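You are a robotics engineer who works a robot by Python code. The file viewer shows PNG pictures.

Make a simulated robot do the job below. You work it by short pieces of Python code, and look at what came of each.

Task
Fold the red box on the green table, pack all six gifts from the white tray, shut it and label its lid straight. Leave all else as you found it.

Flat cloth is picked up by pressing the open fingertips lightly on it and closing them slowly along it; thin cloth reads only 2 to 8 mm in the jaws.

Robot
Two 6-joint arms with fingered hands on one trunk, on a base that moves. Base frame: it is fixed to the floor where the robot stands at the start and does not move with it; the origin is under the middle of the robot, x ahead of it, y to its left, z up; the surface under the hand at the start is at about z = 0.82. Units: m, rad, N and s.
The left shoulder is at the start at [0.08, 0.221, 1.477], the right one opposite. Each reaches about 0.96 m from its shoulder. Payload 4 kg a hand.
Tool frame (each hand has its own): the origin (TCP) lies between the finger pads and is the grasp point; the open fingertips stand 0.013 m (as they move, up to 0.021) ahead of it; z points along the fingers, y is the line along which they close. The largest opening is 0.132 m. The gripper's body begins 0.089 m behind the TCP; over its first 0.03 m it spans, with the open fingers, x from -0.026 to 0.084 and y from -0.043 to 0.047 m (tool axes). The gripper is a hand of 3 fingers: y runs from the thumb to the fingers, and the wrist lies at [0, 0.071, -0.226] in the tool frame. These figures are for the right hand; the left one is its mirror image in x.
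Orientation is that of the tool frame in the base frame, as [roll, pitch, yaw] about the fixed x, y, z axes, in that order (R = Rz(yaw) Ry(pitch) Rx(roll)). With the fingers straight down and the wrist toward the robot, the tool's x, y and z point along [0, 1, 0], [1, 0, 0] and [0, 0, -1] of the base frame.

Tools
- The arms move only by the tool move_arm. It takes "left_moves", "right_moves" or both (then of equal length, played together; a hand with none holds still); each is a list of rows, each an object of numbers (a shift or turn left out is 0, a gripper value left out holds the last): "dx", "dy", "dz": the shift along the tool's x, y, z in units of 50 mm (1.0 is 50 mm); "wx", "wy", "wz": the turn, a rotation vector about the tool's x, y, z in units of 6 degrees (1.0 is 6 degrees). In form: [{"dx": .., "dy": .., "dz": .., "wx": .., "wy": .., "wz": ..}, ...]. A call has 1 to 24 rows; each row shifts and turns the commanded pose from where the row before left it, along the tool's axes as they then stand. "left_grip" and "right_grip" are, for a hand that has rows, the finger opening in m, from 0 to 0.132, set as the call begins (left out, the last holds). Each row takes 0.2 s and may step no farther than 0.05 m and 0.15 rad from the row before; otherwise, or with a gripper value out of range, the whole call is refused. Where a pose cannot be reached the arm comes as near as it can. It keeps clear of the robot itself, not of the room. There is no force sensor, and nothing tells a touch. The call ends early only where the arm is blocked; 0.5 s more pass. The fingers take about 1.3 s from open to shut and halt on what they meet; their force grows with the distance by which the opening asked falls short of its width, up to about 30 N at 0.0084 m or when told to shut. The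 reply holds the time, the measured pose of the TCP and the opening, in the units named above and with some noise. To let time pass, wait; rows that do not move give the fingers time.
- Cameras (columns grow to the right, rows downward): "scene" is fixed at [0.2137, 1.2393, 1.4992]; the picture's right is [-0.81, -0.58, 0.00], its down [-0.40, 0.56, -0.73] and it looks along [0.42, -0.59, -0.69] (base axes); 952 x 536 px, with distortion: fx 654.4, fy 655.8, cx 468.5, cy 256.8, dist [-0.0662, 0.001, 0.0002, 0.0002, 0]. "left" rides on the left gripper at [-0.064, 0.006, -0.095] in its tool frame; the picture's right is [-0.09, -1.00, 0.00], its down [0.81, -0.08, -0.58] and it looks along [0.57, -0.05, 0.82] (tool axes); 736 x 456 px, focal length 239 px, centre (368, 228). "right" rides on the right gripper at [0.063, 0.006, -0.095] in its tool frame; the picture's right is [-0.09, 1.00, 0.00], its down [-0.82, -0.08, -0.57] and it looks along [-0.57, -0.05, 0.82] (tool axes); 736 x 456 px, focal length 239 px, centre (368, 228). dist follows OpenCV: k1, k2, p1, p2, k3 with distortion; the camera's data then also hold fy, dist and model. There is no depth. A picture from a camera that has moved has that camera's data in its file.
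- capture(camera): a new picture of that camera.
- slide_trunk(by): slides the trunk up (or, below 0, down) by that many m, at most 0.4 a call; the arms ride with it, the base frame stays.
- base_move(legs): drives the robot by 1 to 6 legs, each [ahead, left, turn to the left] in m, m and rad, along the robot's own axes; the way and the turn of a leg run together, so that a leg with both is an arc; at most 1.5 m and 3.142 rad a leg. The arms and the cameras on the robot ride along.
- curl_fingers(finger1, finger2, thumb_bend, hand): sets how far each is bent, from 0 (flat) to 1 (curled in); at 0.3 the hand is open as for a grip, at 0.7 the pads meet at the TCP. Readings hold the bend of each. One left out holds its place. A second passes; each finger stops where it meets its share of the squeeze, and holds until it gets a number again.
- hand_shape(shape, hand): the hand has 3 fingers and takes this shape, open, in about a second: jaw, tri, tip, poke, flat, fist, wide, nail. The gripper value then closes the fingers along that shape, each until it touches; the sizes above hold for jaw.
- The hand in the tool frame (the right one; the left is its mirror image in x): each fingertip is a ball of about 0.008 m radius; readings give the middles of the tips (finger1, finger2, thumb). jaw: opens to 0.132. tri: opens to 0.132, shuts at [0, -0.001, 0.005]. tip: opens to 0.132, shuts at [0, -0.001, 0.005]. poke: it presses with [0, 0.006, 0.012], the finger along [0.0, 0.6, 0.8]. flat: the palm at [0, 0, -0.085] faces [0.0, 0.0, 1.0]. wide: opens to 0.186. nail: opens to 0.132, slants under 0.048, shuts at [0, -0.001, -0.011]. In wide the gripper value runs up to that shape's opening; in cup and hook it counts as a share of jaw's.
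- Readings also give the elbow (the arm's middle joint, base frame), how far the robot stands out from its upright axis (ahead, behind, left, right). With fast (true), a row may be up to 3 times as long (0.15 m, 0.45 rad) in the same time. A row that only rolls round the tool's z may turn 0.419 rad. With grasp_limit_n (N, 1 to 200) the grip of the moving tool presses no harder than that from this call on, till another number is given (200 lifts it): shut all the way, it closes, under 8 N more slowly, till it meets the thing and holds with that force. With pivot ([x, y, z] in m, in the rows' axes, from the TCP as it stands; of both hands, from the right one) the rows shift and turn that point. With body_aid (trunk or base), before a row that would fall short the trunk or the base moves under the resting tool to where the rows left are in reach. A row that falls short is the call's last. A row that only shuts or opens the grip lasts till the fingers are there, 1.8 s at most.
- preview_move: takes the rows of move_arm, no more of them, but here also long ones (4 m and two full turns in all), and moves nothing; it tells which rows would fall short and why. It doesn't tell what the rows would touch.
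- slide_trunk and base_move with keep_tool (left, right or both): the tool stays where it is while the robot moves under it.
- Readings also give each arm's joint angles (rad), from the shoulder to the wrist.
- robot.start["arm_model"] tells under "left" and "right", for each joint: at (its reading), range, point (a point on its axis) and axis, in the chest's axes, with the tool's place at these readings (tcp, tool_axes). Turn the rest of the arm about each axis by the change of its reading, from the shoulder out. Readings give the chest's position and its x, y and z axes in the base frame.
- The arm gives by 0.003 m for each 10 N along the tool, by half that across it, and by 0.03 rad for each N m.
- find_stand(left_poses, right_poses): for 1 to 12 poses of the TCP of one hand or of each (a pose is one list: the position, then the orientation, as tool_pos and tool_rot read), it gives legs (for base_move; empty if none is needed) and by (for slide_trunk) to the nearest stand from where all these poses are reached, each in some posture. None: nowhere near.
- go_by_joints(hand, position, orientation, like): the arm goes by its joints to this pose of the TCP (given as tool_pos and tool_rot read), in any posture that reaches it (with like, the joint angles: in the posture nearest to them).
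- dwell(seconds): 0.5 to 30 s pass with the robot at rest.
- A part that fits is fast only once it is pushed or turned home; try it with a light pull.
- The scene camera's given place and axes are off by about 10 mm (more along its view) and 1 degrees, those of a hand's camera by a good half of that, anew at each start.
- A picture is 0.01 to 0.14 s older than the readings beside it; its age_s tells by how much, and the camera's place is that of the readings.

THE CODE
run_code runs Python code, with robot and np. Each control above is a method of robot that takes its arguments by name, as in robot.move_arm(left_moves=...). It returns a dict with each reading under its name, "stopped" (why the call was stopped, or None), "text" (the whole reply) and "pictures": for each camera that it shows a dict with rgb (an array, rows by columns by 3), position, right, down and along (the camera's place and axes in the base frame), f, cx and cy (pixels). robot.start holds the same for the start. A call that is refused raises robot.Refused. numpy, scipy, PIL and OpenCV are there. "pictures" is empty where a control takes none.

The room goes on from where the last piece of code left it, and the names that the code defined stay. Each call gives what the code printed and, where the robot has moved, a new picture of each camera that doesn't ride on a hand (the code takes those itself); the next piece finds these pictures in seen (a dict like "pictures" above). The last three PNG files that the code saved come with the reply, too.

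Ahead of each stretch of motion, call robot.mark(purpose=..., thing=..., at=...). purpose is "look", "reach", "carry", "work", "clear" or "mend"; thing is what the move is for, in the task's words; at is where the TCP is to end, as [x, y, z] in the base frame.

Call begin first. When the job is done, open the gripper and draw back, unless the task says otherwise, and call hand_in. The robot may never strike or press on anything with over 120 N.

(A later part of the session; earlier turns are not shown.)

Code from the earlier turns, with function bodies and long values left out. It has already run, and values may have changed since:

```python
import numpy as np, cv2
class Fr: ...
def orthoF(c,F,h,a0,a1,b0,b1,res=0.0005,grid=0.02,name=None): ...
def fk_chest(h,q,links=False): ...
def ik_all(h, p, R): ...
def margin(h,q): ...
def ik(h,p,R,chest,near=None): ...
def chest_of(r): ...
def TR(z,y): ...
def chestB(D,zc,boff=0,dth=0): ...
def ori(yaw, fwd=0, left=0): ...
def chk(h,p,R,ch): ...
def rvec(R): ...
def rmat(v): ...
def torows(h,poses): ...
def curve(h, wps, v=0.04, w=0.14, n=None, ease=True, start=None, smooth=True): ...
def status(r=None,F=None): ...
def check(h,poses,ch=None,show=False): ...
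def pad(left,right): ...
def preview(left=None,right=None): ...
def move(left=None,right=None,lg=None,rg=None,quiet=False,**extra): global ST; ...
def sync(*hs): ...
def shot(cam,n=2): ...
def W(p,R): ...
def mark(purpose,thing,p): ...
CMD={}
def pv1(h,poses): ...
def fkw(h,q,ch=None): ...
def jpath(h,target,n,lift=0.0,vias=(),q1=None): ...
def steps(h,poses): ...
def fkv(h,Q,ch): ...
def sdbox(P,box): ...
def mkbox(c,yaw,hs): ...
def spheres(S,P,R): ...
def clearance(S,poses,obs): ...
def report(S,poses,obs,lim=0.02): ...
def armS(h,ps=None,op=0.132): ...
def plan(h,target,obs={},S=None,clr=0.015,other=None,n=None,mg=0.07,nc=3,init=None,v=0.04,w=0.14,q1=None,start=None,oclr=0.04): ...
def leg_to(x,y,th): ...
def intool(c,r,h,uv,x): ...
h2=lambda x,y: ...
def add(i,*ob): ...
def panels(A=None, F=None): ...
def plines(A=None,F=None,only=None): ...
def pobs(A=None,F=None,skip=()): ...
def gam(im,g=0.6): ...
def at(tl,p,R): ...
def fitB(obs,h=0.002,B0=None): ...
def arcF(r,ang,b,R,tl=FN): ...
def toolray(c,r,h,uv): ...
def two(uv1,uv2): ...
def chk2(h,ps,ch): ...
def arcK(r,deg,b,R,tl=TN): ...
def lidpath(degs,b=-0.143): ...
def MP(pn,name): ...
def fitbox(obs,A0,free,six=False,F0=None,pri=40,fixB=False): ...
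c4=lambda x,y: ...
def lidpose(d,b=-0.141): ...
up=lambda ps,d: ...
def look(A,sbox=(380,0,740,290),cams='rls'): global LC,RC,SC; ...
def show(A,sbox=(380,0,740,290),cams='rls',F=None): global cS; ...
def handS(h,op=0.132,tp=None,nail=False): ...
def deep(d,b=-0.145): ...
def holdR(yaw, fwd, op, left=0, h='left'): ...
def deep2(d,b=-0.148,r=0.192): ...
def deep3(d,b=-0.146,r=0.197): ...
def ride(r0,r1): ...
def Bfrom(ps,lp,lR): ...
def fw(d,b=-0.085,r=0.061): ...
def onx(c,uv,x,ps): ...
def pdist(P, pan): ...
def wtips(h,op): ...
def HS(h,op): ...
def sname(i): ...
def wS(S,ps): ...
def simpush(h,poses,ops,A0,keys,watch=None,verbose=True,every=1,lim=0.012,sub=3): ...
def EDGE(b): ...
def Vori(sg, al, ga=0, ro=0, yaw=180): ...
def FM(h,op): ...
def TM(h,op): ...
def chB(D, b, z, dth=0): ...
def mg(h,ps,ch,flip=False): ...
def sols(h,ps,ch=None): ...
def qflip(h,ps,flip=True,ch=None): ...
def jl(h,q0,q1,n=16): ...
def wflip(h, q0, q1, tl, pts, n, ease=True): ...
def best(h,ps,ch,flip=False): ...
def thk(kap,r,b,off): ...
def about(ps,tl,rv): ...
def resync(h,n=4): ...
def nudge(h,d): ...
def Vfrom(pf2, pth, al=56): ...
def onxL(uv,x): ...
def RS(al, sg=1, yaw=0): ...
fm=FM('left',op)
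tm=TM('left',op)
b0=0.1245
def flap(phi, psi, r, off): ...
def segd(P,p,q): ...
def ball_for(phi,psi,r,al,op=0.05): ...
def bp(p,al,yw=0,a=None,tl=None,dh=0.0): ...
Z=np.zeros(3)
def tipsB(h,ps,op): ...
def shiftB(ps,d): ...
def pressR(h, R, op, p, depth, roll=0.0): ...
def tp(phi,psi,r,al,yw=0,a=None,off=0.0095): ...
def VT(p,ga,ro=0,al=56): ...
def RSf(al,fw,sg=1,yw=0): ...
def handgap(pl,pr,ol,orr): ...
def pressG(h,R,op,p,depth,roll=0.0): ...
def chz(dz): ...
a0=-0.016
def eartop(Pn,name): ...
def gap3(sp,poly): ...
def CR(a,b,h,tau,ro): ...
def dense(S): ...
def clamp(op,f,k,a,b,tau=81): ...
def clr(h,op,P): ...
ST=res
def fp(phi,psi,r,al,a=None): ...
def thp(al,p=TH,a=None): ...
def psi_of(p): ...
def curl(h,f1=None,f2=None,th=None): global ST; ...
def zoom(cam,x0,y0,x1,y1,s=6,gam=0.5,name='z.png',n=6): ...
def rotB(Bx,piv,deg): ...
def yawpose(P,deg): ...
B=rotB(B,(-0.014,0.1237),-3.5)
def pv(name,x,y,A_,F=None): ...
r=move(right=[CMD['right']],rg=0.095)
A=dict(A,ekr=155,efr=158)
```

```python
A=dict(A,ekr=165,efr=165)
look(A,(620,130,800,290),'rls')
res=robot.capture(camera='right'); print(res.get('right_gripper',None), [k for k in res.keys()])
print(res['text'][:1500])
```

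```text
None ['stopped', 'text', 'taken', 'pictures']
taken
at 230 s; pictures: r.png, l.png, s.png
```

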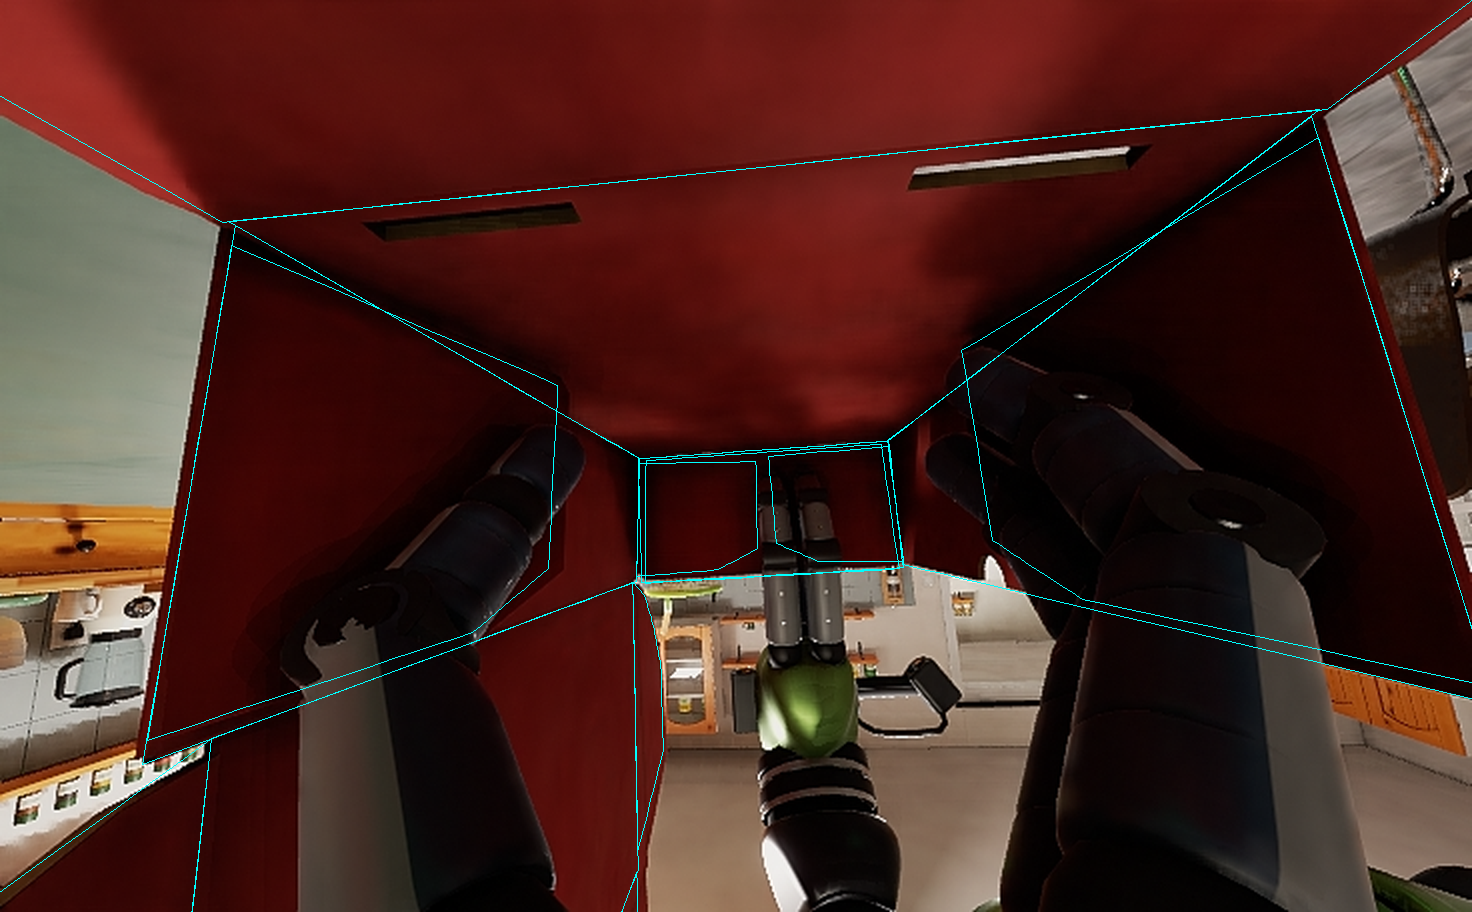

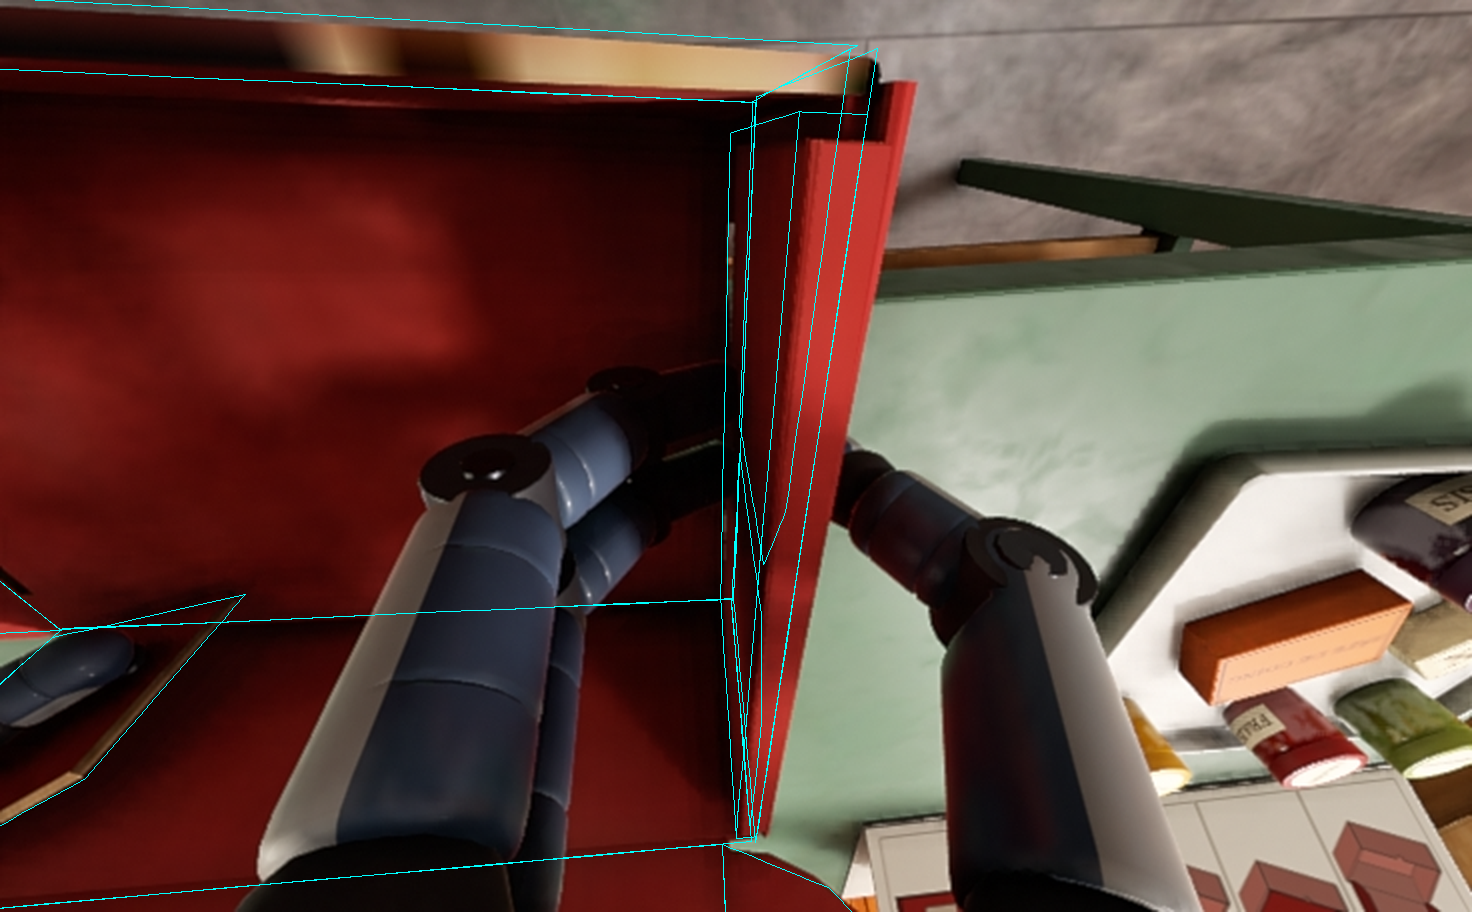

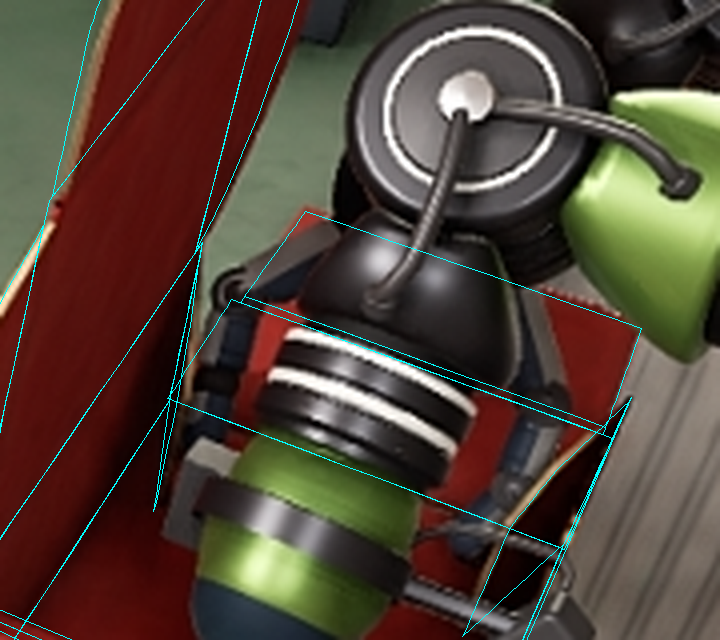

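```python
Bold=Fr(0.3514,0.4989,np.radians(12.07),0.8212)
print(np.degrees(Bold.th), np.degrees(B.th), B.o)
def desc(ps,F,sg=1):
    p=F.l(ps[0]); R=F.R.T@ps[1]; z=R[:,2]; x=R[:,0]
    al=np.degrees(np.arctan2(-sg*z[1],-z[2])); yw=np.degrees(np.arctan2(x[1]*sg,x[0]*sg))
    return np.round(p,4).tolist(), round(al,1), round(yw,1), 'fm',np.round(F.l(ps[0]+ps[1]@fm),4).tolist(),'tm',np.round(F.l(ps[0]+ps[1]@tm),4).tolist()
for nm in ['PE','PA','PB','PAB','PC','PD']:
    print(nm)
    for ps in globals()[nm]: print('  ',*desc(ps,Bold))
print(RS(0,1),RS(0,-1))
```

```text
12.07 3.064092399132278 [0.3304 0.492  0.8212]
PE
   [0.0443, -0.1845, 0.031] -50.2 -76.7 fm [0.0118, -0.1882, 0.0279] tm [0.0762, -0.1738, 0.0285]
   [0.0453, -0.178, 0.0294] -50.2 -76.5 fm [0.0128, -0.1818, 0.0262] tm [0.0771, -0.1671, 0.0268]
   [0.0458, -0.1715, 0.0277] -50.2 -76.2 fm [0.0133, -0.1755, 0.0245] tm [0.0776, -0.1605, 0.0252]
   [0.0456, -0.1649, 0.0259] -50.1 -75.8 fm [0.0132, -0.1691, 0.0228] tm [0.0773, -0.1537, 0.0234]
   [0.0443, -0.1586, 0.0241] -50.1 -75.4 fm [0.0118, -0.163, 0.021] tm [0.0759, -0.1471, 0.0216]
   [0.0393, -0.1552, 0.0226] -50.1 -74.4 fm [0.0069, -0.1599, 0.0192] tm [0.0708, -0.1434, 0.0203]
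   [0.0326, -0.1553, 0.0222] -50.2 -73.2 fm [0.0002, -0.16, 0.0183] tm [0.0641, -0.1436, 0.0205]
   [0.0258, -0.1556, 0.022] -50.2 -72.3 fm [-0.0065, -0.1603, 0.0177] tm [0.0574, -0.1439, 0.0207]
   [0.019, -0.1556, 0.0216] -50.3 -71.4 fm [-0.0132, -0.1603, 0.0169] tm [0.0507, -0.1438, 0.0208]
   [0.0124, -0.155, 0.0208] -50.6 -69.9 fm [-0.0197, -0.1593, 0.0152] tm [0.0441, -0.1435, 0.021]
   [0.0057, -0.1542, 0.0197] -50.9 -68.5 fm [-0.0262, -0.158, 0.013] tm [0.0376, -0.1431, 0.0209]
   [0.0012, -0.1532, 0.0185] -51.3 -67.6 fm [-0.0306, -0.1562, 0.0107] tm [0.0333, -0.143, 0.0208]
   [0.0002, -0.1497, 0.0177] -51.5 -69.2 fm [-0.0316, -0.1512, 0.0094] tm [0.0327, -0.141, 0.0205]
   [-0.0, -0.1451, 0.0173] -51.7 -70.8 fm [-0.0317, -0.1451, 0.0086] tm [0.0328, -0.1379, 0.0207]
   [-0.0, -0.1397, 0.0173] -51.6 -73.6 fm [-0.0317, -0.1382, 0.0086] tm [0.0331, -0.1341, 0.0207]
   [0.0003, -0.1385, 0.0194] -51.4 -76.8 fm [-0.0317, -0.1367, 0.0118] tm [0.0335, -0.1333, 0.0215]
   [0.0008, -0.1382, 0.0249] -51.2 -80.1 fm [-0.0315, -0.1363, 0.0188] tm [0.0341, -0.1329, 0.0253]
   [0.0025, -0.1378, 0.0291] -51.0 -83.1 fm [-0.03, -0.1362, 0.0246] tm [0.0358, -0.1324, 0.0279]
   [0.0041, -0.1378, 0.031] -51.0 -84.6 fm [-0.0285, -0.1362, 0.0273] tm [0.0373, -0.1323, 0.0291]
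PA
   [0.0382, -0.2209, 0.0983] -50.4 -81.6 fm [0.0055, -0.2218, 0.0952] tm [0.0709, -0.2129, 0.0958]
   [0.0411, -0.2188, 0.0852] -47.6 -81.7 fm [0.0084, -0.2199, 0.0818] tm [0.0738, -0.211, 0.0825]
   [0.0428, -0.2153, 0.0727] -44.9 -81.7 fm [0.0101, -0.2165, 0.0691] tm [0.0756, -0.2077, 0.0698]
   [0.0436, -0.2097, 0.0602] -43.4 -80.6 fm [0.011, -0.2116, 0.0566] tm [0.0762, -0.2015, 0.0573]
   [0.0438, -0.2019, 0.0489] -42.2 -79.4 fm [0.0113, -0.2045, 0.0452] tm [0.0763, -0.1931, 0.046]
   [0.0433, -0.1926, 0.0388] -41.0 -78.4 fm [0.0108, -0.1959, 0.0351] tm [0.0756, -0.1832, 0.0359]
   [0.0428, -0.1875, 0.0342] -40.4 -77.9 fm [0.0103, -0.1912, 0.0304] tm [0.075, -0.1779, 0.0312]
PB
   [0.0435, -0.1837, 0.0332] -40.3 -77.7 fm [0.0111, -0.1874, 0.0294] tm [0.0757, -0.174, 0.0302]
   [0.0446, -0.1758, 0.0311] -40.3 -77.4 fm [0.0122, -0.1798, 0.0274] tm [0.0767, -0.1659, 0.0281]
   [0.045, -0.168, 0.029] -40.3 -76.9 fm [0.0126, -0.1721, 0.0253] tm [0.077, -0.1579, 0.026]
   [0.0438, -0.1602, 0.0269] -40.2 -76.4 fm [0.0115, -0.1647, 0.0231] tm [0.0757, -0.1498, 0.0239]
   [0.0381, -0.1575, 0.0261] -41.3 -75.0 fm [0.0058, -0.1622, 0.0219] tm [0.07, -0.1467, 0.0237]
   [0.03, -0.1579, 0.026] -43.1 -73.8 fm [-0.0022, -0.1625, 0.0212] tm [0.0618, -0.147, 0.0244]
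   [0.0218, -0.1582, 0.026] -44.8 -72.5 fm [-0.0103, -0.1626, 0.0206] tm [0.0537, -0.1472, 0.0251]
   [0.0145, -0.1573, 0.0257] -46.7 -70.8 fm [-0.0175, -0.1615, 0.0194] tm [0.0464, -0.1465, 0.0259]
   [0.0083, -0.1563, 0.0247] -48.7 -68.9 fm [-0.0236, -0.1599, 0.0174] tm [0.0403, -0.1458, 0.0262]
   [0.0026, -0.1553, 0.0232] -50.6 -66.9 fm [-0.029, -0.1584, 0.0149] tm [0.0347, -0.1451, 0.0259]
   [0.0001, -0.1548, 0.0223] -51.6 -65.8 fm [-0.0315, -0.1576, 0.0136] tm [0.0321, -0.1447, 0.0257]
PAB
   [0.0382, -0.2209, 0.0983] -50.4 -81.6 fm [0.0055, -0.2218, 0.0952] tm [0.0709, -0.2129, 0.0958]
   [0.0411, -0.2188, 0.0852] -47.6 -81.7 fm [0.0084, -0.2199, 0.0818] tm [0.0738, -0.211, 0.0825]
   [0.0428, -0.2153, 0.0727] -44.9 -81.7 fm [0.0101, -0.2165, 0.0691] tm [0.0756, -0.2077, 0.0698]
   [0.0436, -0.2097, 0.0602] -43.4 -80.6 fm [0.011, -0.2116, 0.0566] tm [0.0762, -0.2015, 0.0573]
   [0.0438, -0.2019, 0.0489] -42.2 -79.4 fm [0.0113, -0.2045, 0.0452] tm [0.0763, -0.1931, 0.046]
   [0.0433, -0.1926, 0.0388] -41.0 -78.4 fm [0.0108, -0.1959, 0.0351] tm [0.0756, -0.1832, 0.0359]
   [0.0428, -0.1875, 0.0342] -40.4 -77.9 fm [0.0103, -0.1912, 0.0304] tm [0.075, -0.1779, 0.0312]
   [0.0435, -0.1834, 0.0327] -40.3 -77.7 fm [0.0111, -0.1872, 0.0289] tm [0.0757, -0.1737, 0.0297]
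   [0.0442, -0.1751, 0.0297] -40.3 -77.3 fm [0.0118, -0.1791, 0.0259] tm [0.0763, -0.1652, 0.0267]
   [0.0434, -0.1668, 0.0269] -40.2 -76.9 fm [0.011, -0.171, 0.0231] tm [0.0754, -0.1566, 0.0238]
   [0.0399, -0.1592, 0.0245] -40.2 -76.2 fm [0.0075, -0.1638, 0.0207] tm [0.0718, -0.1486, 0.0215]
   [0.0328, -0.1577, 0.0246] -41.8 -74.7 fm [0.0005, -0.1623, 0.0202] tm [0.0647, -0.1468, 0.0223]
   [0.024, -0.1581, 0.0255] -44.0 -73.1 fm [-0.0081, -0.1626, 0.0204] tm [0.0559, -0.1472, 0.0243]
   [0.0159, -0.1576, 0.0259] -46.3 -71.2 fm [-0.0161, -0.1618, 0.0198] tm [0.0479, -0.1467, 0.0258]
   [0.0091, -0.1565, 0.0251] -48.4 -69.1 fm [-0.0228, -0.1602, 0.0179] tm [0.0411, -0.1459, 0.0264]
   [0.0029, -0.1554, 0.0234] -50.6 -66.9 fm [-0.0288, -0.1585, 0.0152] tm [0.0349, -0.1451, 0.0261]
   [0.0001, -0.1548, 0.0223] -51.6 -65.8 fm [-0.0315, -0.1576, 0.0136] tm [0.0321, -0.1447, 0.0257]
PC
   [-0.0004, -0.1532, 0.0212] -51.9 -66.1 fm [-0.032, -0.1554, 0.0122] tm [0.0318, -0.1437, 0.0249]
   [-0.0012, -0.1498, 0.0198] -52.4 -66.9 fm [-0.0326, -0.1508, 0.0103] tm [0.0313, -0.1415, 0.024]
   [-0.0015, -0.1462, 0.0192] -52.8 -68.7 fm [-0.0329, -0.1459, 0.0095] tm [0.0312, -0.1392, 0.0236]
   [-0.0015, -0.1443, 0.0191] -52.9 -69.6 fm [-0.0329, -0.1434, 0.0093] tm [0.0313, -0.1379, 0.0236]
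PD
   [0.0034, -0.1365, 0.0326] -56.1 -85.6 fm [-0.0293, -0.1349, 0.0298] tm [0.0366, -0.1306, 0.0304]
   [0.0036, -0.1351, 0.0363] -56.4 -85.6 fm [-0.0291, -0.1335, 0.0336] tm [0.0367, -0.1292, 0.0341]
   [0.0037, -0.1337, 0.0401] -56.8 -85.6 fm [-0.029, -0.1321, 0.0373] tm [0.0369, -0.1278, 0.0379]
   [0.0038, -0.133, 0.0419] -56.9 -85.6 fm [-0.0289, -0.1314, 0.0392] tm [0.037, -0.1271, 0.0397]
[[ 1.  0.  0.]
 [ 0. -1.  0.]
 [ 0.  0. -1.]] [[-1.  0.  0.]
 [ 0.  1.  0.]
 [ 0.  0. -1.]]
at 230 s; pictures: none, as the robot has not moved
```

```python
def ispose(x): return isinstance(x,tuple) and len(x)==2 and getattr(x[0],'shape',None)==(3,) and getattr(x[1],'shape',None)==(3,3)
for nm,v in list(globals().items()):
    if isinstance(v,list) and v and all(ispose(x) for x in v):
        d0=desc(v[0],Bold); d1=desc(v[-1],Bold)
        if d1[0][1]>0.1 and abs(d1[2])<25: print(nm,len(v),d0[:3],d1[:3])
    elif ispose(v):
        d=desc(v,Bold)
        if d[0][1]>0.1 and abs(d[2])<25: print(nm,'pose',d[:3])
```

```text
wps 6 ([-0.0741, 0.2268, 0.0433], np.float64(62.8), np.float64(7.1)) ([-0.0795, 0.268, -0.0014], np.float64(71.7), np.float64(11.1))
P1 17 ([-0.0257, 0.1005, 0.0569], np.float64(-1.1), np.float64(-80.4)) ([-0.0784, 0.2528, -0.0576], np.float64(59.5), np.float64(11.1))
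P2 11 ([-0.0783, 0.2537, -0.0485], np.float64(59.6), np.float64(10.7)) ([-0.0689, 0.1815, 0.0991], np.float64(65.9), np.float64(6.1))
P3 14 ([-0.0696, 0.1879, 0.0932], np.float64(65.5), np.float64(6.2)) ([-0.0795, 0.268, -0.0014], np.float64(71.7), np.float64(11.1))
PL 7 ([-0.016, 0.121, 0.0315], np.float64(-4.9), np.float64(-12.6)) ([-0.0164, 0.1185, 0.0295], np.float64(-4.9), np.float64(-12.6))
pin pose ([-0.016, 0.1164, 0.03], np.float64(-12.0), np.float64(-0.0))
pin2 pose ([-0.016, 0.1104, 0.0245], np.float64(-20.0), np.float64(-0.0))
pin3 pose ([-0.016, 0.1174, 0.0335], np.float64(-14.0), np.float64(-0.0))
pinA pose ([-0.016, 0.1214, 0.036], np.float64(-5.0), np.float64(-0.0))
PL1 4 ([-0.016, 0.1188, 0.0343], np.float64(-11.0), np.float64(-0.0)) ([-0.016, 0.1214, 0.036], np.float64(-5.0), np.float64(-0.0))
pinB pose ([-0.016, 0.1214, 0.036], np.float64(-4.9), np.float64(-9.0))
pinC pose ([-0.016, 0.1214, 0.031], np.float64(-4.9), np.float64(-9.0))
PL2 12 ([-0.016, 0.1214, 0.036], np.float64(-5.0), np.float64(-1.1)) ([-0.016, 0.1214, 0.031], np.float64(-4.9), np.float64(-9.0))
PLy 3 ([-0.016, 0.1214, 0.0335], np.float64(-4.9), np.float64(-10.2)) ([-0.016, 0.1214, 0.0335], np.float64(-4.9), np.float64(-12.6))
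l0 pose ([-0.016, 0.1214, 0.0335], np.float64(-4.9), np.float64(-12.6))
at 230 s; pictures: none, as the robot has not moved
```

```python
A90=dict(A,ekr=90,efr=90,k=87,f=88)
def near(h,op,ps,A_,lim=0.015,skip=()):
    P=wS(HS(h,op),ps); out=[]
    for nm,pn in panels(A_).items():
        if nm in skip: continue
        d,q=pdist(P,pn); m=d.argmin()
        if d[m]<lim: out.append('%s:%s %.0f'%(nm,sname(m),d[m]*1000))
    hh=P[:,2]-P[:,3]-0.8205; aa=(P[:,:3]-B.o)@B.R; hh=np.where(aa[:,0]+P[:,3]>EDGE(aa[:,1]),hh,1); m=hh.argmin()
    if hh[m]<lim: out.append('table:%s %.0f'%(sname(m),hh[m]*1000))
    return out
for op in (0.1,0.12,0.14,0.16):
  for al in (-2,-6):
    for tb in (0.1365,0.15):
        R=RS(al,1,0); fmx=FM('left',op); tmx=TM('left',op)
        d=R@(tmx-fmx); ps=at(fmx,[0.005,tb-d[1],0.0103],R)
        print(op,al,tb,tipsB('left',ps,op)[[0,2]].tolist(),near('left',op,ps,A90,0.012,('base','efl','ekl')))
S=HS('right',0.05); print(len(S)); print([(sname(i),np.round(S[i],3).tolist()) for i in list(range(0,len(S),4))])
```

```text
0.1 -2 0.1365 [[-0.007, 0.0206, 0.0103], [0.005, 0.1365, 0.0153]] ['sl:th@79 -5', 'tl:th@82 -4', 'il:th@86 2', 'table:f1@0 3']
0.1 -2 0.15 [[-0.007, 0.0341, 0.0103], [0.005, 0.15, 0.0153]] ['sl:th@86 5', 'tl:th@90 6', 'il:th@94 12', 'table:f1@0 3']
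0.1 -6 0.1365 [[-0.007, 0.0212, 0.0103], [0.005, 0.1365, 0.0234]] ['sl:th@71 -3', 'tl:th@75 -3', 'il:th@79 3', 'table:f1@0 3']
0.1 -6 0.15 [[-0.007, 0.0347, 0.0103], [0.005, 0.15, 0.0234]] ['sl:th@82 7', 'tl:th@86 7', 'table:f1@0 3']
0.12 -2 0.1365 [[-0.007, 0.0006, 0.0103], [0.005, 0.1365, 0.016]] ['sl:th@75 -10', 'tl:th@79 -10', 'il:th@79 -6', 'table:f1@0 3']
0.12 -2 0.15 [[-0.007, 0.0141, 0.0103], [0.005, 0.15, 0.016]] ['sl:th@82 -2', 'tl:th@86 -1', 'il:th@86 5', 'table:f1@0 3']
0.12 -6 0.1365 [[-0.007, 0.0013, 0.0103], [0.005, 0.1365, 0.0255]] ['sl:th@64 -10', 'tl:th@67 -8', 'il:th@71 -3', 'table:f1@0 3']
0.12 -6 0.15 [[-0.007, 0.0148, 0.0103], [0.005, 0.15, 0.0255]] ['sl:th@75 1', 'tl:th@79 0', 'il:th@79 6', 'table:f1@0 3']
0.14 -2 0.1365 [[-0.007, -0.0194, 0.0103], [0.005, 0.1365, 0.0167]] ['sl:th@56 -10', 'tl:th@75 -6', 'il:th@71 -10', 'table:f1@0 3']
0.14 -2 0.15 [[-0.007, -0.0059, 0.0103], [0.005, 0.15, 0.0167]] ['sl:th@75 -9', 'tl:th@79 -8', 'il:th@82 -4', 'table:f1@0 3']
0.14 -6 0.1365 [[-0.007, -0.0185, 0.0103], [0.005, 0.1365, 0.0276]] ['sl:th@49 -9', 'tl:th@64 -8', 'il:th@64 -10', 'table:f1@0 3']
0.14 -6 0.15 [[-0.007, -0.005, 0.0103], [0.005, 0.15, 0.0276]] ['sl:th@67 -6', 'tl:th@71 -6', 'il:th@75 -0', 'table:f1@0 3']
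0.16 -2 0.1365 [[-0.007, -0.0394, 0.0103], [0.005, 0.1365, 0.0174]] ['sl:th@45 -9', 'tl:th@71 -1', 'il:th@64 -10', 'table:f1@0 3']
0.16 -2 0.15 [[-0.007, -0.0259, 0.0103], [0.005, 0.15, 0.0174]] ['sl:th@71 -10', 'tl:th@79 -10', 'il:th@79 -10', 'table:f1@0 3']
0.16 -6 0.1365 [[-0.007, -0.0384, 0.0103], [0.005, 0.1365, 0.0297]] ['sl:th@41 -9', 'tl:th@64 -4', 'il:th@56 -10', 'table:f1@0 3']
0.16 -6 0.15 [[-0.007, -0.0249, 0.0103], [0.005, 0.15, 0.0297]] ['sl:th@64 -10', 'tl:th@67 -10', 'il:th@71 -5', 'table:f1@0 3']
98
[('f1@113', [0.013, 0.032, -0.101, 0.012]), ('f1@98', [0.013, 0.038, -0.084, 0.011]), ('f1@82', [0.013, 0.045, -0.067, 0.01]), ('f1@67', [0.013, 0.051, -0.051, 0.01]), ('f1@52', [0.012, 0.048, -0.037, 0.009]), ('f1@37', [0.012, 0.046, -0.022, 0.009]), ('f1@22', [0.012, 0.041, -0.011, 0.009]), ('f1@7', [0.012, 0.035, -0.0, 0.008]), ('f2@109', [-0.013, 0.034, -0.097, 0.011]), ('f2@94', [-0.013, 0.04, -0.08, 0.011]), ('f2@79', [-0.013, 0.046, -0.063, 0.01]), ('f2@64', [-0.012, 0.05, -0.048, 0.01]), ('f2@49', [-0.012, 0.047, -0.033, 0.009]), ('f2@33', [-0.012, 0.045, -0.019, 0.009]), ('f2@18', [-0.012, 0.039, -0.008, 0.008]), ('f2@3', [-0.012, 0.034, 0.002, 0.008]), ('th@105', [0.0, -0.034, -0.089, 0.011]), ('th@90', [0.0, -0.043, -0.073, 0.011]), ('th@75', [0.0, -0.052, -0.058, 0.01]), ('th@60', [0.0, -0.054, -0.043, 0.01]), ('th@45', [0.0, -0.051, -0.028, 0.009]), ('th@30', [0.0, -0.047, -0.016, 0.009]), ('th@15', [0.0, -0.04, -0.006, 0.008]), ('th@0', [0.0, -0.034, 0.004, 0.008]), ('neck', [0.0, 0.035, -0.175, 0.038])]
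at 230 s; pictures: none, as the robot has not moved
```

```python
def bpR(p,al,yw=0,a=0.0,tl=None): return at(fm if tl is None else tl,[a,-p[0],p[1]],RS(al,-1,-yw))
keysR=[]
for phi,psi,rr,al,yw,aa in [(0,0,0.072,60,6,-0.043),(10,10,.072,60,6,-0.043),(25,20,.072,62,5,-0.037),(45,27,.069,64,3,-0.027),(65,30,.061,66,1,-0.016),(80,33,.049,68,0,-0.008)]:
    p,off=ball_for(phi,psi,rr,al); ps=bpR(p,al,yw,aa); keysR.append(ps)
    print(phi,psi,np.round(p,4),round(off,4),'thumb',tipsB('right',ps,0.05)[2])
for al,hh in [(68,0.056),(52,0.056),(36,0.056),(20,0.056),(6,0.052),(-6,0.047)]:
    ps=bpR((0.1335,hh),al,0,-0.005,tm); keysR.append(ps); f=B.l(ps[0]+ps[1]@fm); print(al,np.round(f,4),psi_of(np.array([-f[1],f[2]])))
keysR+= [bpR((0.1225,0.030),-12,0,-0.005,Z),bpR((0.1165,0.0245),-20,0,-0.005,Z)]
ch=chest_of(ST)
for ps in keysR: print(best('right',ps,ch,False),'|',best('right',ps,ch,True), near('right',0.05,ps,A90,0.02,('sr','tr','ir','ekr','efr','base')))
print([ (k,v['range']) for k,v in list(robot.start['arm_model']['right'].items()) if isinstance(v,dict) and 'range' in v] if isinstance(robot.start['arm_model']['right'],dict) else '')
```

```text
0 0 [ 0.282  -0.0293] 0.03 thumb [-0.0465 -0.3157 -0.086 ]
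10 10 [0.2824 0.0237] 0.018 thumb [-0.0465 -0.3161 -0.0329]
25 20 [0.2602 0.0808] 0.011 thumb [-0.0398 -0.2919  0.023 ]
45 27 [0.2138 0.1248] 0.009 thumb [-0.0286 -0.2436  0.0659]
65 30 [0.1634 0.1402] 0.0095 thumb [-0.0165 -0.1912  0.0803]
80 33 [0.1274 0.1338] 0.0095 thumb [-0.008  -0.153   0.0729]
68 [-0.005  -0.1078  0.1168] [41.478  0.033]
52 [-0.005  -0.0921  0.1074] [67.957  0.036]
36 [-0.005  -0.0795  0.094 ] [90.139  0.041]
20 [-0.005  -0.0711  0.0776] [108.431   0.048]
6 [-0.005  -0.0678  0.0579] [125.497   0.057]
-6 [-0.005  -0.068   0.0391] [138.384   0.067]
[ 0.39  0.22  0.91  0.36 -1.23 -1.91] m=0.78 | [ 0.39  0.22  0.91 -2.78  1.23  1.23] m=0.08 []
[ 0.39  0.14  1.19  0.34 -1.42 -1.84] m=0.59 | [ 0.39  0.14  1.19 -2.8   1.42  1.3 ] m=0.07 []
[ 0.35  0.11  1.38  0.38 -1.56 -1.76] m=0.44 | [ 0.35  0.11  1.38 -2.77  1.56  1.38] m=0.10 []
[ 0.24  0.11  1.49  0.42 -1.64 -1.66] m=0.36 | [ 0.24  0.11  1.49 -2.73  1.64  1.49] m=0.14 []
[ 0.13  0.15  1.47  0.45 -1.63 -1.58] m=0.38 | [ 0.13  0.15  1.47 -2.69  1.63  1.56] m=0.17 []
[ 0.06  0.18  1.39  0.49 -1.56 -1.55] m=0.45 | [ 0.06  0.18  1.39 -2.65  1.56  1.59] m=0.21 []
[ 0.02  0.2   1.31  0.49 -1.49 -1.54] m=0.52 | [ 0.02  0.2   1.31 -2.65  1.49  1.6 ] m=0.21 []
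[-0.11  0.21  1.42  0.21 -1.59 -1.37] m=0.42 | [-0.11  0.21  1.42 -2.94  1.59  1.77] m=-0.07 []
[-0.24  0.25  1.43 -0.07 -1.71 -1.25] m=0.30 | [-0.24  0.25  1.43  3.07  1.71  1.89] m=-0.21 []
[-0.38  0.33  1.33 -0.32 -1.81 -1.17] m=0.20 | [-0.38  0.33  1.33  2.82  1.81  1.98] m=0.04 []
[-0.48  0.43  1.14 -0.52 -1.87 -1.09] m=0.14 | [-0.48  0.43  1.14  2.62  1.87  2.05] m=0.14 []
[-0.55  0.54  0.87 -0.66 -1.89 -1.  ] m=0.12 | [-0.55  0.54  0.87  2.49  1.89  2.15] m=0.12 []
[-0.55  0.59  0.71 -0.72 -1.86 -0.94] m=0.15 | [-0.55  0.59  0.71  2.42  1.86  2.2 ] m=0.15 ['table:f1@0 11']
far | far ['table:f1@0 1']
[]
at 230 s; pictures: none, as the robot has not moved
```

```python
def mbest(h,ps,ch,flip=False):
    s=[s for s in sols(h,ps,ch) if (s[5]>0)==flip]
    return max([margin(h,q) for q in s]) if s else -9
def qb(h,ps,ch,flip=False):
    s=[s for s in sols(h,ps,ch) if (s[5]>0)==flip]
    return max(s,key=lambda q:margin(h,q)) if s else None
opL=0.085; RLp=RS(-3,1,0); fmx=FM('left',opL); tmx=TM('left',opL); d=RLp@(tmx-fmx)
pressL=at(fmx,[0.006,0.141-d[1],0.0103],RLp); print(tipsB('left',pressL,opL),near('left',opL,pressL,A90,0.012,('base','efl','ekl')))
print('gaps',[round(handgap(pressL,ps,opL,0.05),3) for ps in keysR])
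ch=chest_of(ST); print(B.l(ch[0]),np.degrees(np.arctan2(ch[1][1,0],ch[1][0,0])-B.th))
for dz in (0,-0.04,-0.08,-0.12):
    c=(ch[0]+np.array([0,0,dz]),ch[1])
    print(dz,np.round([mbest('right',ps,c) for ps in keysR],2),round(mbest('left',pressL,c),2), 'j3 end',qb('right',keysR[-1],c))
for dx,dy in ((0.06,0),(0.1,0),(0,0.06),(0.05,0.06),(0,0.12)):
    c=(ch[0]+B.R@np.array([dx,dy,0]),ch[1])
    print(dx,dy,np.round([mbest('right',ps,c) for ps in keysR],2),round(mbest('left',pressL,c),2))
```

```text
[[-0.006   0.0402  0.0103]
 [ 0.018   0.0402  0.0103]
 [ 0.006   0.141   0.0166]] ['sl:th@86 3', 'tl:th@90 4', 'il:th@90 10', 'table:f1@0 3']
gaps [np.float64(0.306), np.float64(0.3), np.float64(0.26), np.float64(0.197), np.float64(0.144), np.float64(0.117), np.float64(0.113), np.float64(0.099), np.float64(0.082), np.float64(0.047), np.float64(-0.011), np.float64(-0.062), np.float64(-0.074), np.float64(-0.056)]
[-0.5487 -0.1216  0.6552] 4.809966485700418
0 [ 0.78  0.59  0.44  0.36  0.38  0.45  0.52  0.42  0.3   0.2   0.14  0.12  0.15 -9.  ] 0.4 j3 end None
-0.04 [0.63 0.47 0.33 0.26 0.27 0.34 0.41 0.3  0.19 0.09 0.03 0.01 0.03 0.04] 0.31 j3 end [-0.5953  0.6619  0.      0.6256 -0.8173 -1.9648 -0.9436]
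-0.08 [ 0.51  0.35  0.22  0.15  0.17  0.24  0.31  0.19  0.08 -0.02 -0.06 -0.08 -0.06 -0.07] 0.22 j3 end [-0.5953  0.5988  0.      0.8593 -0.8794 -2.0778 -1.0858]
-0.12 [ 0.39  0.24  0.12  0.05  0.07  0.14  0.21  0.08 -0.03 -0.11 -0.15 -0.17 -0.14 -0.15] 0.14 j3 end [-0.5954  0.5745  0.      1.0185 -0.9447 -2.1606 -1.2107]
0.06 0 [ 0.71  0.55  0.41  0.33  0.35  0.42  0.49  0.38  0.25  0.12  0.04 -0.01  0.01  0.  ] 0.33
0.1 0 [ 0.69  0.53  0.39  0.32  0.34  0.41  0.48  0.38  0.23  0.09 -0.01 -0.07 -0.06 -0.09] 0.29
0 0.06 [0.76 0.57 0.41 0.32 0.32 0.39 0.45 0.38 0.29 0.2  0.15 0.11 0.14 0.13] 0.35
0.05 0.06 [0.7  0.52 0.36 0.28 0.29 0.35 0.42 0.35 0.26 0.15 0.08 0.03 0.05 0.02] 0.27
0 0.12 [0.54 0.57 0.39 0.29 0.28 0.34 0.4  0.36 0.3  0.23 0.18 0.15 0.18 0.15] 0.32
at 230 s; pictures: none, as the robot has not moved
```

```python
def bpRf(p,al,fw=0,yw=0,a=0.0,tl=None): return at(fm if tl is None else tl,[a,-p[0],p[1]],RSf(al,fw,-1,-yw))
print(RSf(0,10,-1,0)[:,2])
A91=dict(A90,sr=90,tr=90,ir=90)
for fw in (0,5,10,15):
  for aa in (-0.005,0.01):
    ks=[bpRf((0.1335,0.052),6,fw,0,aa,tm),bpRf((0.1335,0.047),-6,fw,0,aa,tm),bpRf((0.1225,0.030),-12,fw,0,aa,Z),bpRf((0.1165,0.0245),-20,fw,0,aa,Z)]
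    print(fw,aa,[np.round([mbest('right',ps,(ch[0]+np.array([0,0,dz]),ch[1])) for ps in ks],2).tolist() for dz in (0,-0.02)],[round(handgap(pressL,ps,opL,0.05),3) for ps in ks])
    print('     ',[near('right',op,ps,A91,0.025,('sr','tr','ir','ekr','efr','base')) for ps,op in zip(ks,(0.05,0.05,0.01,0.01))])
print([(sname(i),np.round(S[i],3).tolist()) for i in range(93,98)])
```

```text
[ 0.1736  0.     -0.9848]
0 -0.005 [[0.14, 0.12, 0.15, -9.0], [0.08, 0.06, 0.09, 0.13]] [np.float64(-0.011), np.float64(-0.062), np.float64(-0.074), np.float64(-0.056)]
      [[], [], ['table:f1@0 15'], ['front:cam 23', 'table:f1@0 8']]
0 0.01 [[0.17, 0.16, 0.2, -9.0], [0.11, 0.1, 0.13, -9.0]] [np.float64(-0.012), np.float64(-0.064), np.float64(-0.078), np.float64(-0.058)]
      [[], [], ['table:f1@0 15'], ['table:f1@0 8']]
5 -0.005 [[0.17, 0.13, 0.15, 0.21], [0.11, 0.07, 0.09, 0.1]] [np.float64(-0.007), np.float64(-0.051), np.float64(-0.06), np.float64(-0.048)]
      [[], [], ['table:f1@0 14'], ['front:cam 15', 'table:f1@0 7']]
5 0.01 [[0.19, 0.16, 0.19, -9.0], [0.14, 0.11, 0.12, 0.16]] [np.float64(-0.011), np.float64(-0.061), np.float64(-0.072), np.float64(-0.055)]
      [[], [], ['table:f1@0 14'], ['front:cam 20', 'table:f1@0 7']]
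10 -0.005 [[0.2, 0.14, 0.15, 0.16], [0.15, 0.09, 0.1, 0.09]] [np.float64(0.002), np.float64(-0.037), np.float64(-0.043), np.float64(-0.035)]
      [[], [], ['front:cam 18', 'table:f1@0 13'], ['front:cam 8', 'table:f1@0 6']]
10 0.01 [[0.23, 0.17, 0.19, 0.25], [0.18, 0.12, 0.13, 0.13]] [np.float64(-0.006), np.float64(-0.05), np.float64(-0.057), np.float64(-0.046)]
      [[], [], ['front:cam 20', 'table:f1@0 13'], ['front:cam 10', 'table:f1@0 6']]
15 -0.005 [[0.24, 0.16, 0.17, 0.15], [0.19, 0.12, 0.12, 0.08]] [np.float64(0.013), np.float64(-0.021), np.float64(-0.025), np.float64(-0.02)]
      [[], [], ['front:cam 12', 'table:f1@0 12'], ['front:cam 2', 'table:f1@0 5']]
15 0.01 [[0.26, 0.19, 0.2, 0.2], [0.22, 0.14, 0.15, 0.12]] [np.float64(0.003), np.float64(-0.035), np.float64(-0.04), np.float64(-0.033)]
      [[], [], ['front:cam 11', 'table:f1@0 12'], ['front:cam 1', 'table:f1@0 5']]
[('palm', [0.0, 0.003, -0.126, 0.041]), ('cam', [0.066, 0.006, -0.105, 0.021]), ('heel', [-0.022, 0.015, -0.135, 0.022]), ('neck', [0.0, 0.035, -0.175, 0.038]), ('wrist', [0.0, 0.071, -0.226, 0.046])]
at 230 s; pictures: none, as the robot has not moved
```

```python
PR=curve('right',[CR(0.002,-0.11,0.035,47,0),CR(0.002,-0.15,0.037,48,0),CR(0.0,-0.178,0.045,51,0)],v=0.014,w=0.1)
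n=len(PR); l0=CMD['left']
PL=[(l0[0]+B.R@np.array([0,0.003*min(1,(i+1)/5),0]),l0[1]) for i in range(n)]
check('right',PR); print(n)
mark('clear','right ears of the red box',PR[-1][0])
r=move(left=PL,right=PR,rg=0.05)
A=dict(A,ekr=90,efr=90,f=88,k=88)
look(A,(540,40,920,400),'rs')
```

```text
right 9 rows; margins [0.47 0.51 0.55 0.58 0.61 0.64 0.68 0.73 0.75] max dq 0.05 end q [ 0.13  0.03  1.37 -2.12  0.81 -0.21]
9
left tcp [-0.0128  0.1235  0.0304] err [0.6 0.3 0.9] [-0.3  0.   0.2] open 0.0089 wide q [-0.23  0.26  1.26 -0.78 -1.6  -1.47]
   tips [[-0.0251, 0.1162, 0.0255], [-0.0008, 0.1163, 0.026], [-0.0124, 0.1362, 0.0296]]
right tcp [ 0.0006 -0.1785  0.0451] err [ 0.6 -0.5  0.1] [ 0.1 -0.1 -0.1] open 0.0495 wide q [ 0.13  0.03  1.37 -2.11  0.81 -0.22]
   tips [[-0.0322, -0.1822, 0.0319], [-0.0328, -0.1671, 0.0514], [0.0344, -0.1752, 0.0422]]
t 233.2 stopped None chest z 1.4763
at 233 s; pictures: scene, r.png, s.png
```

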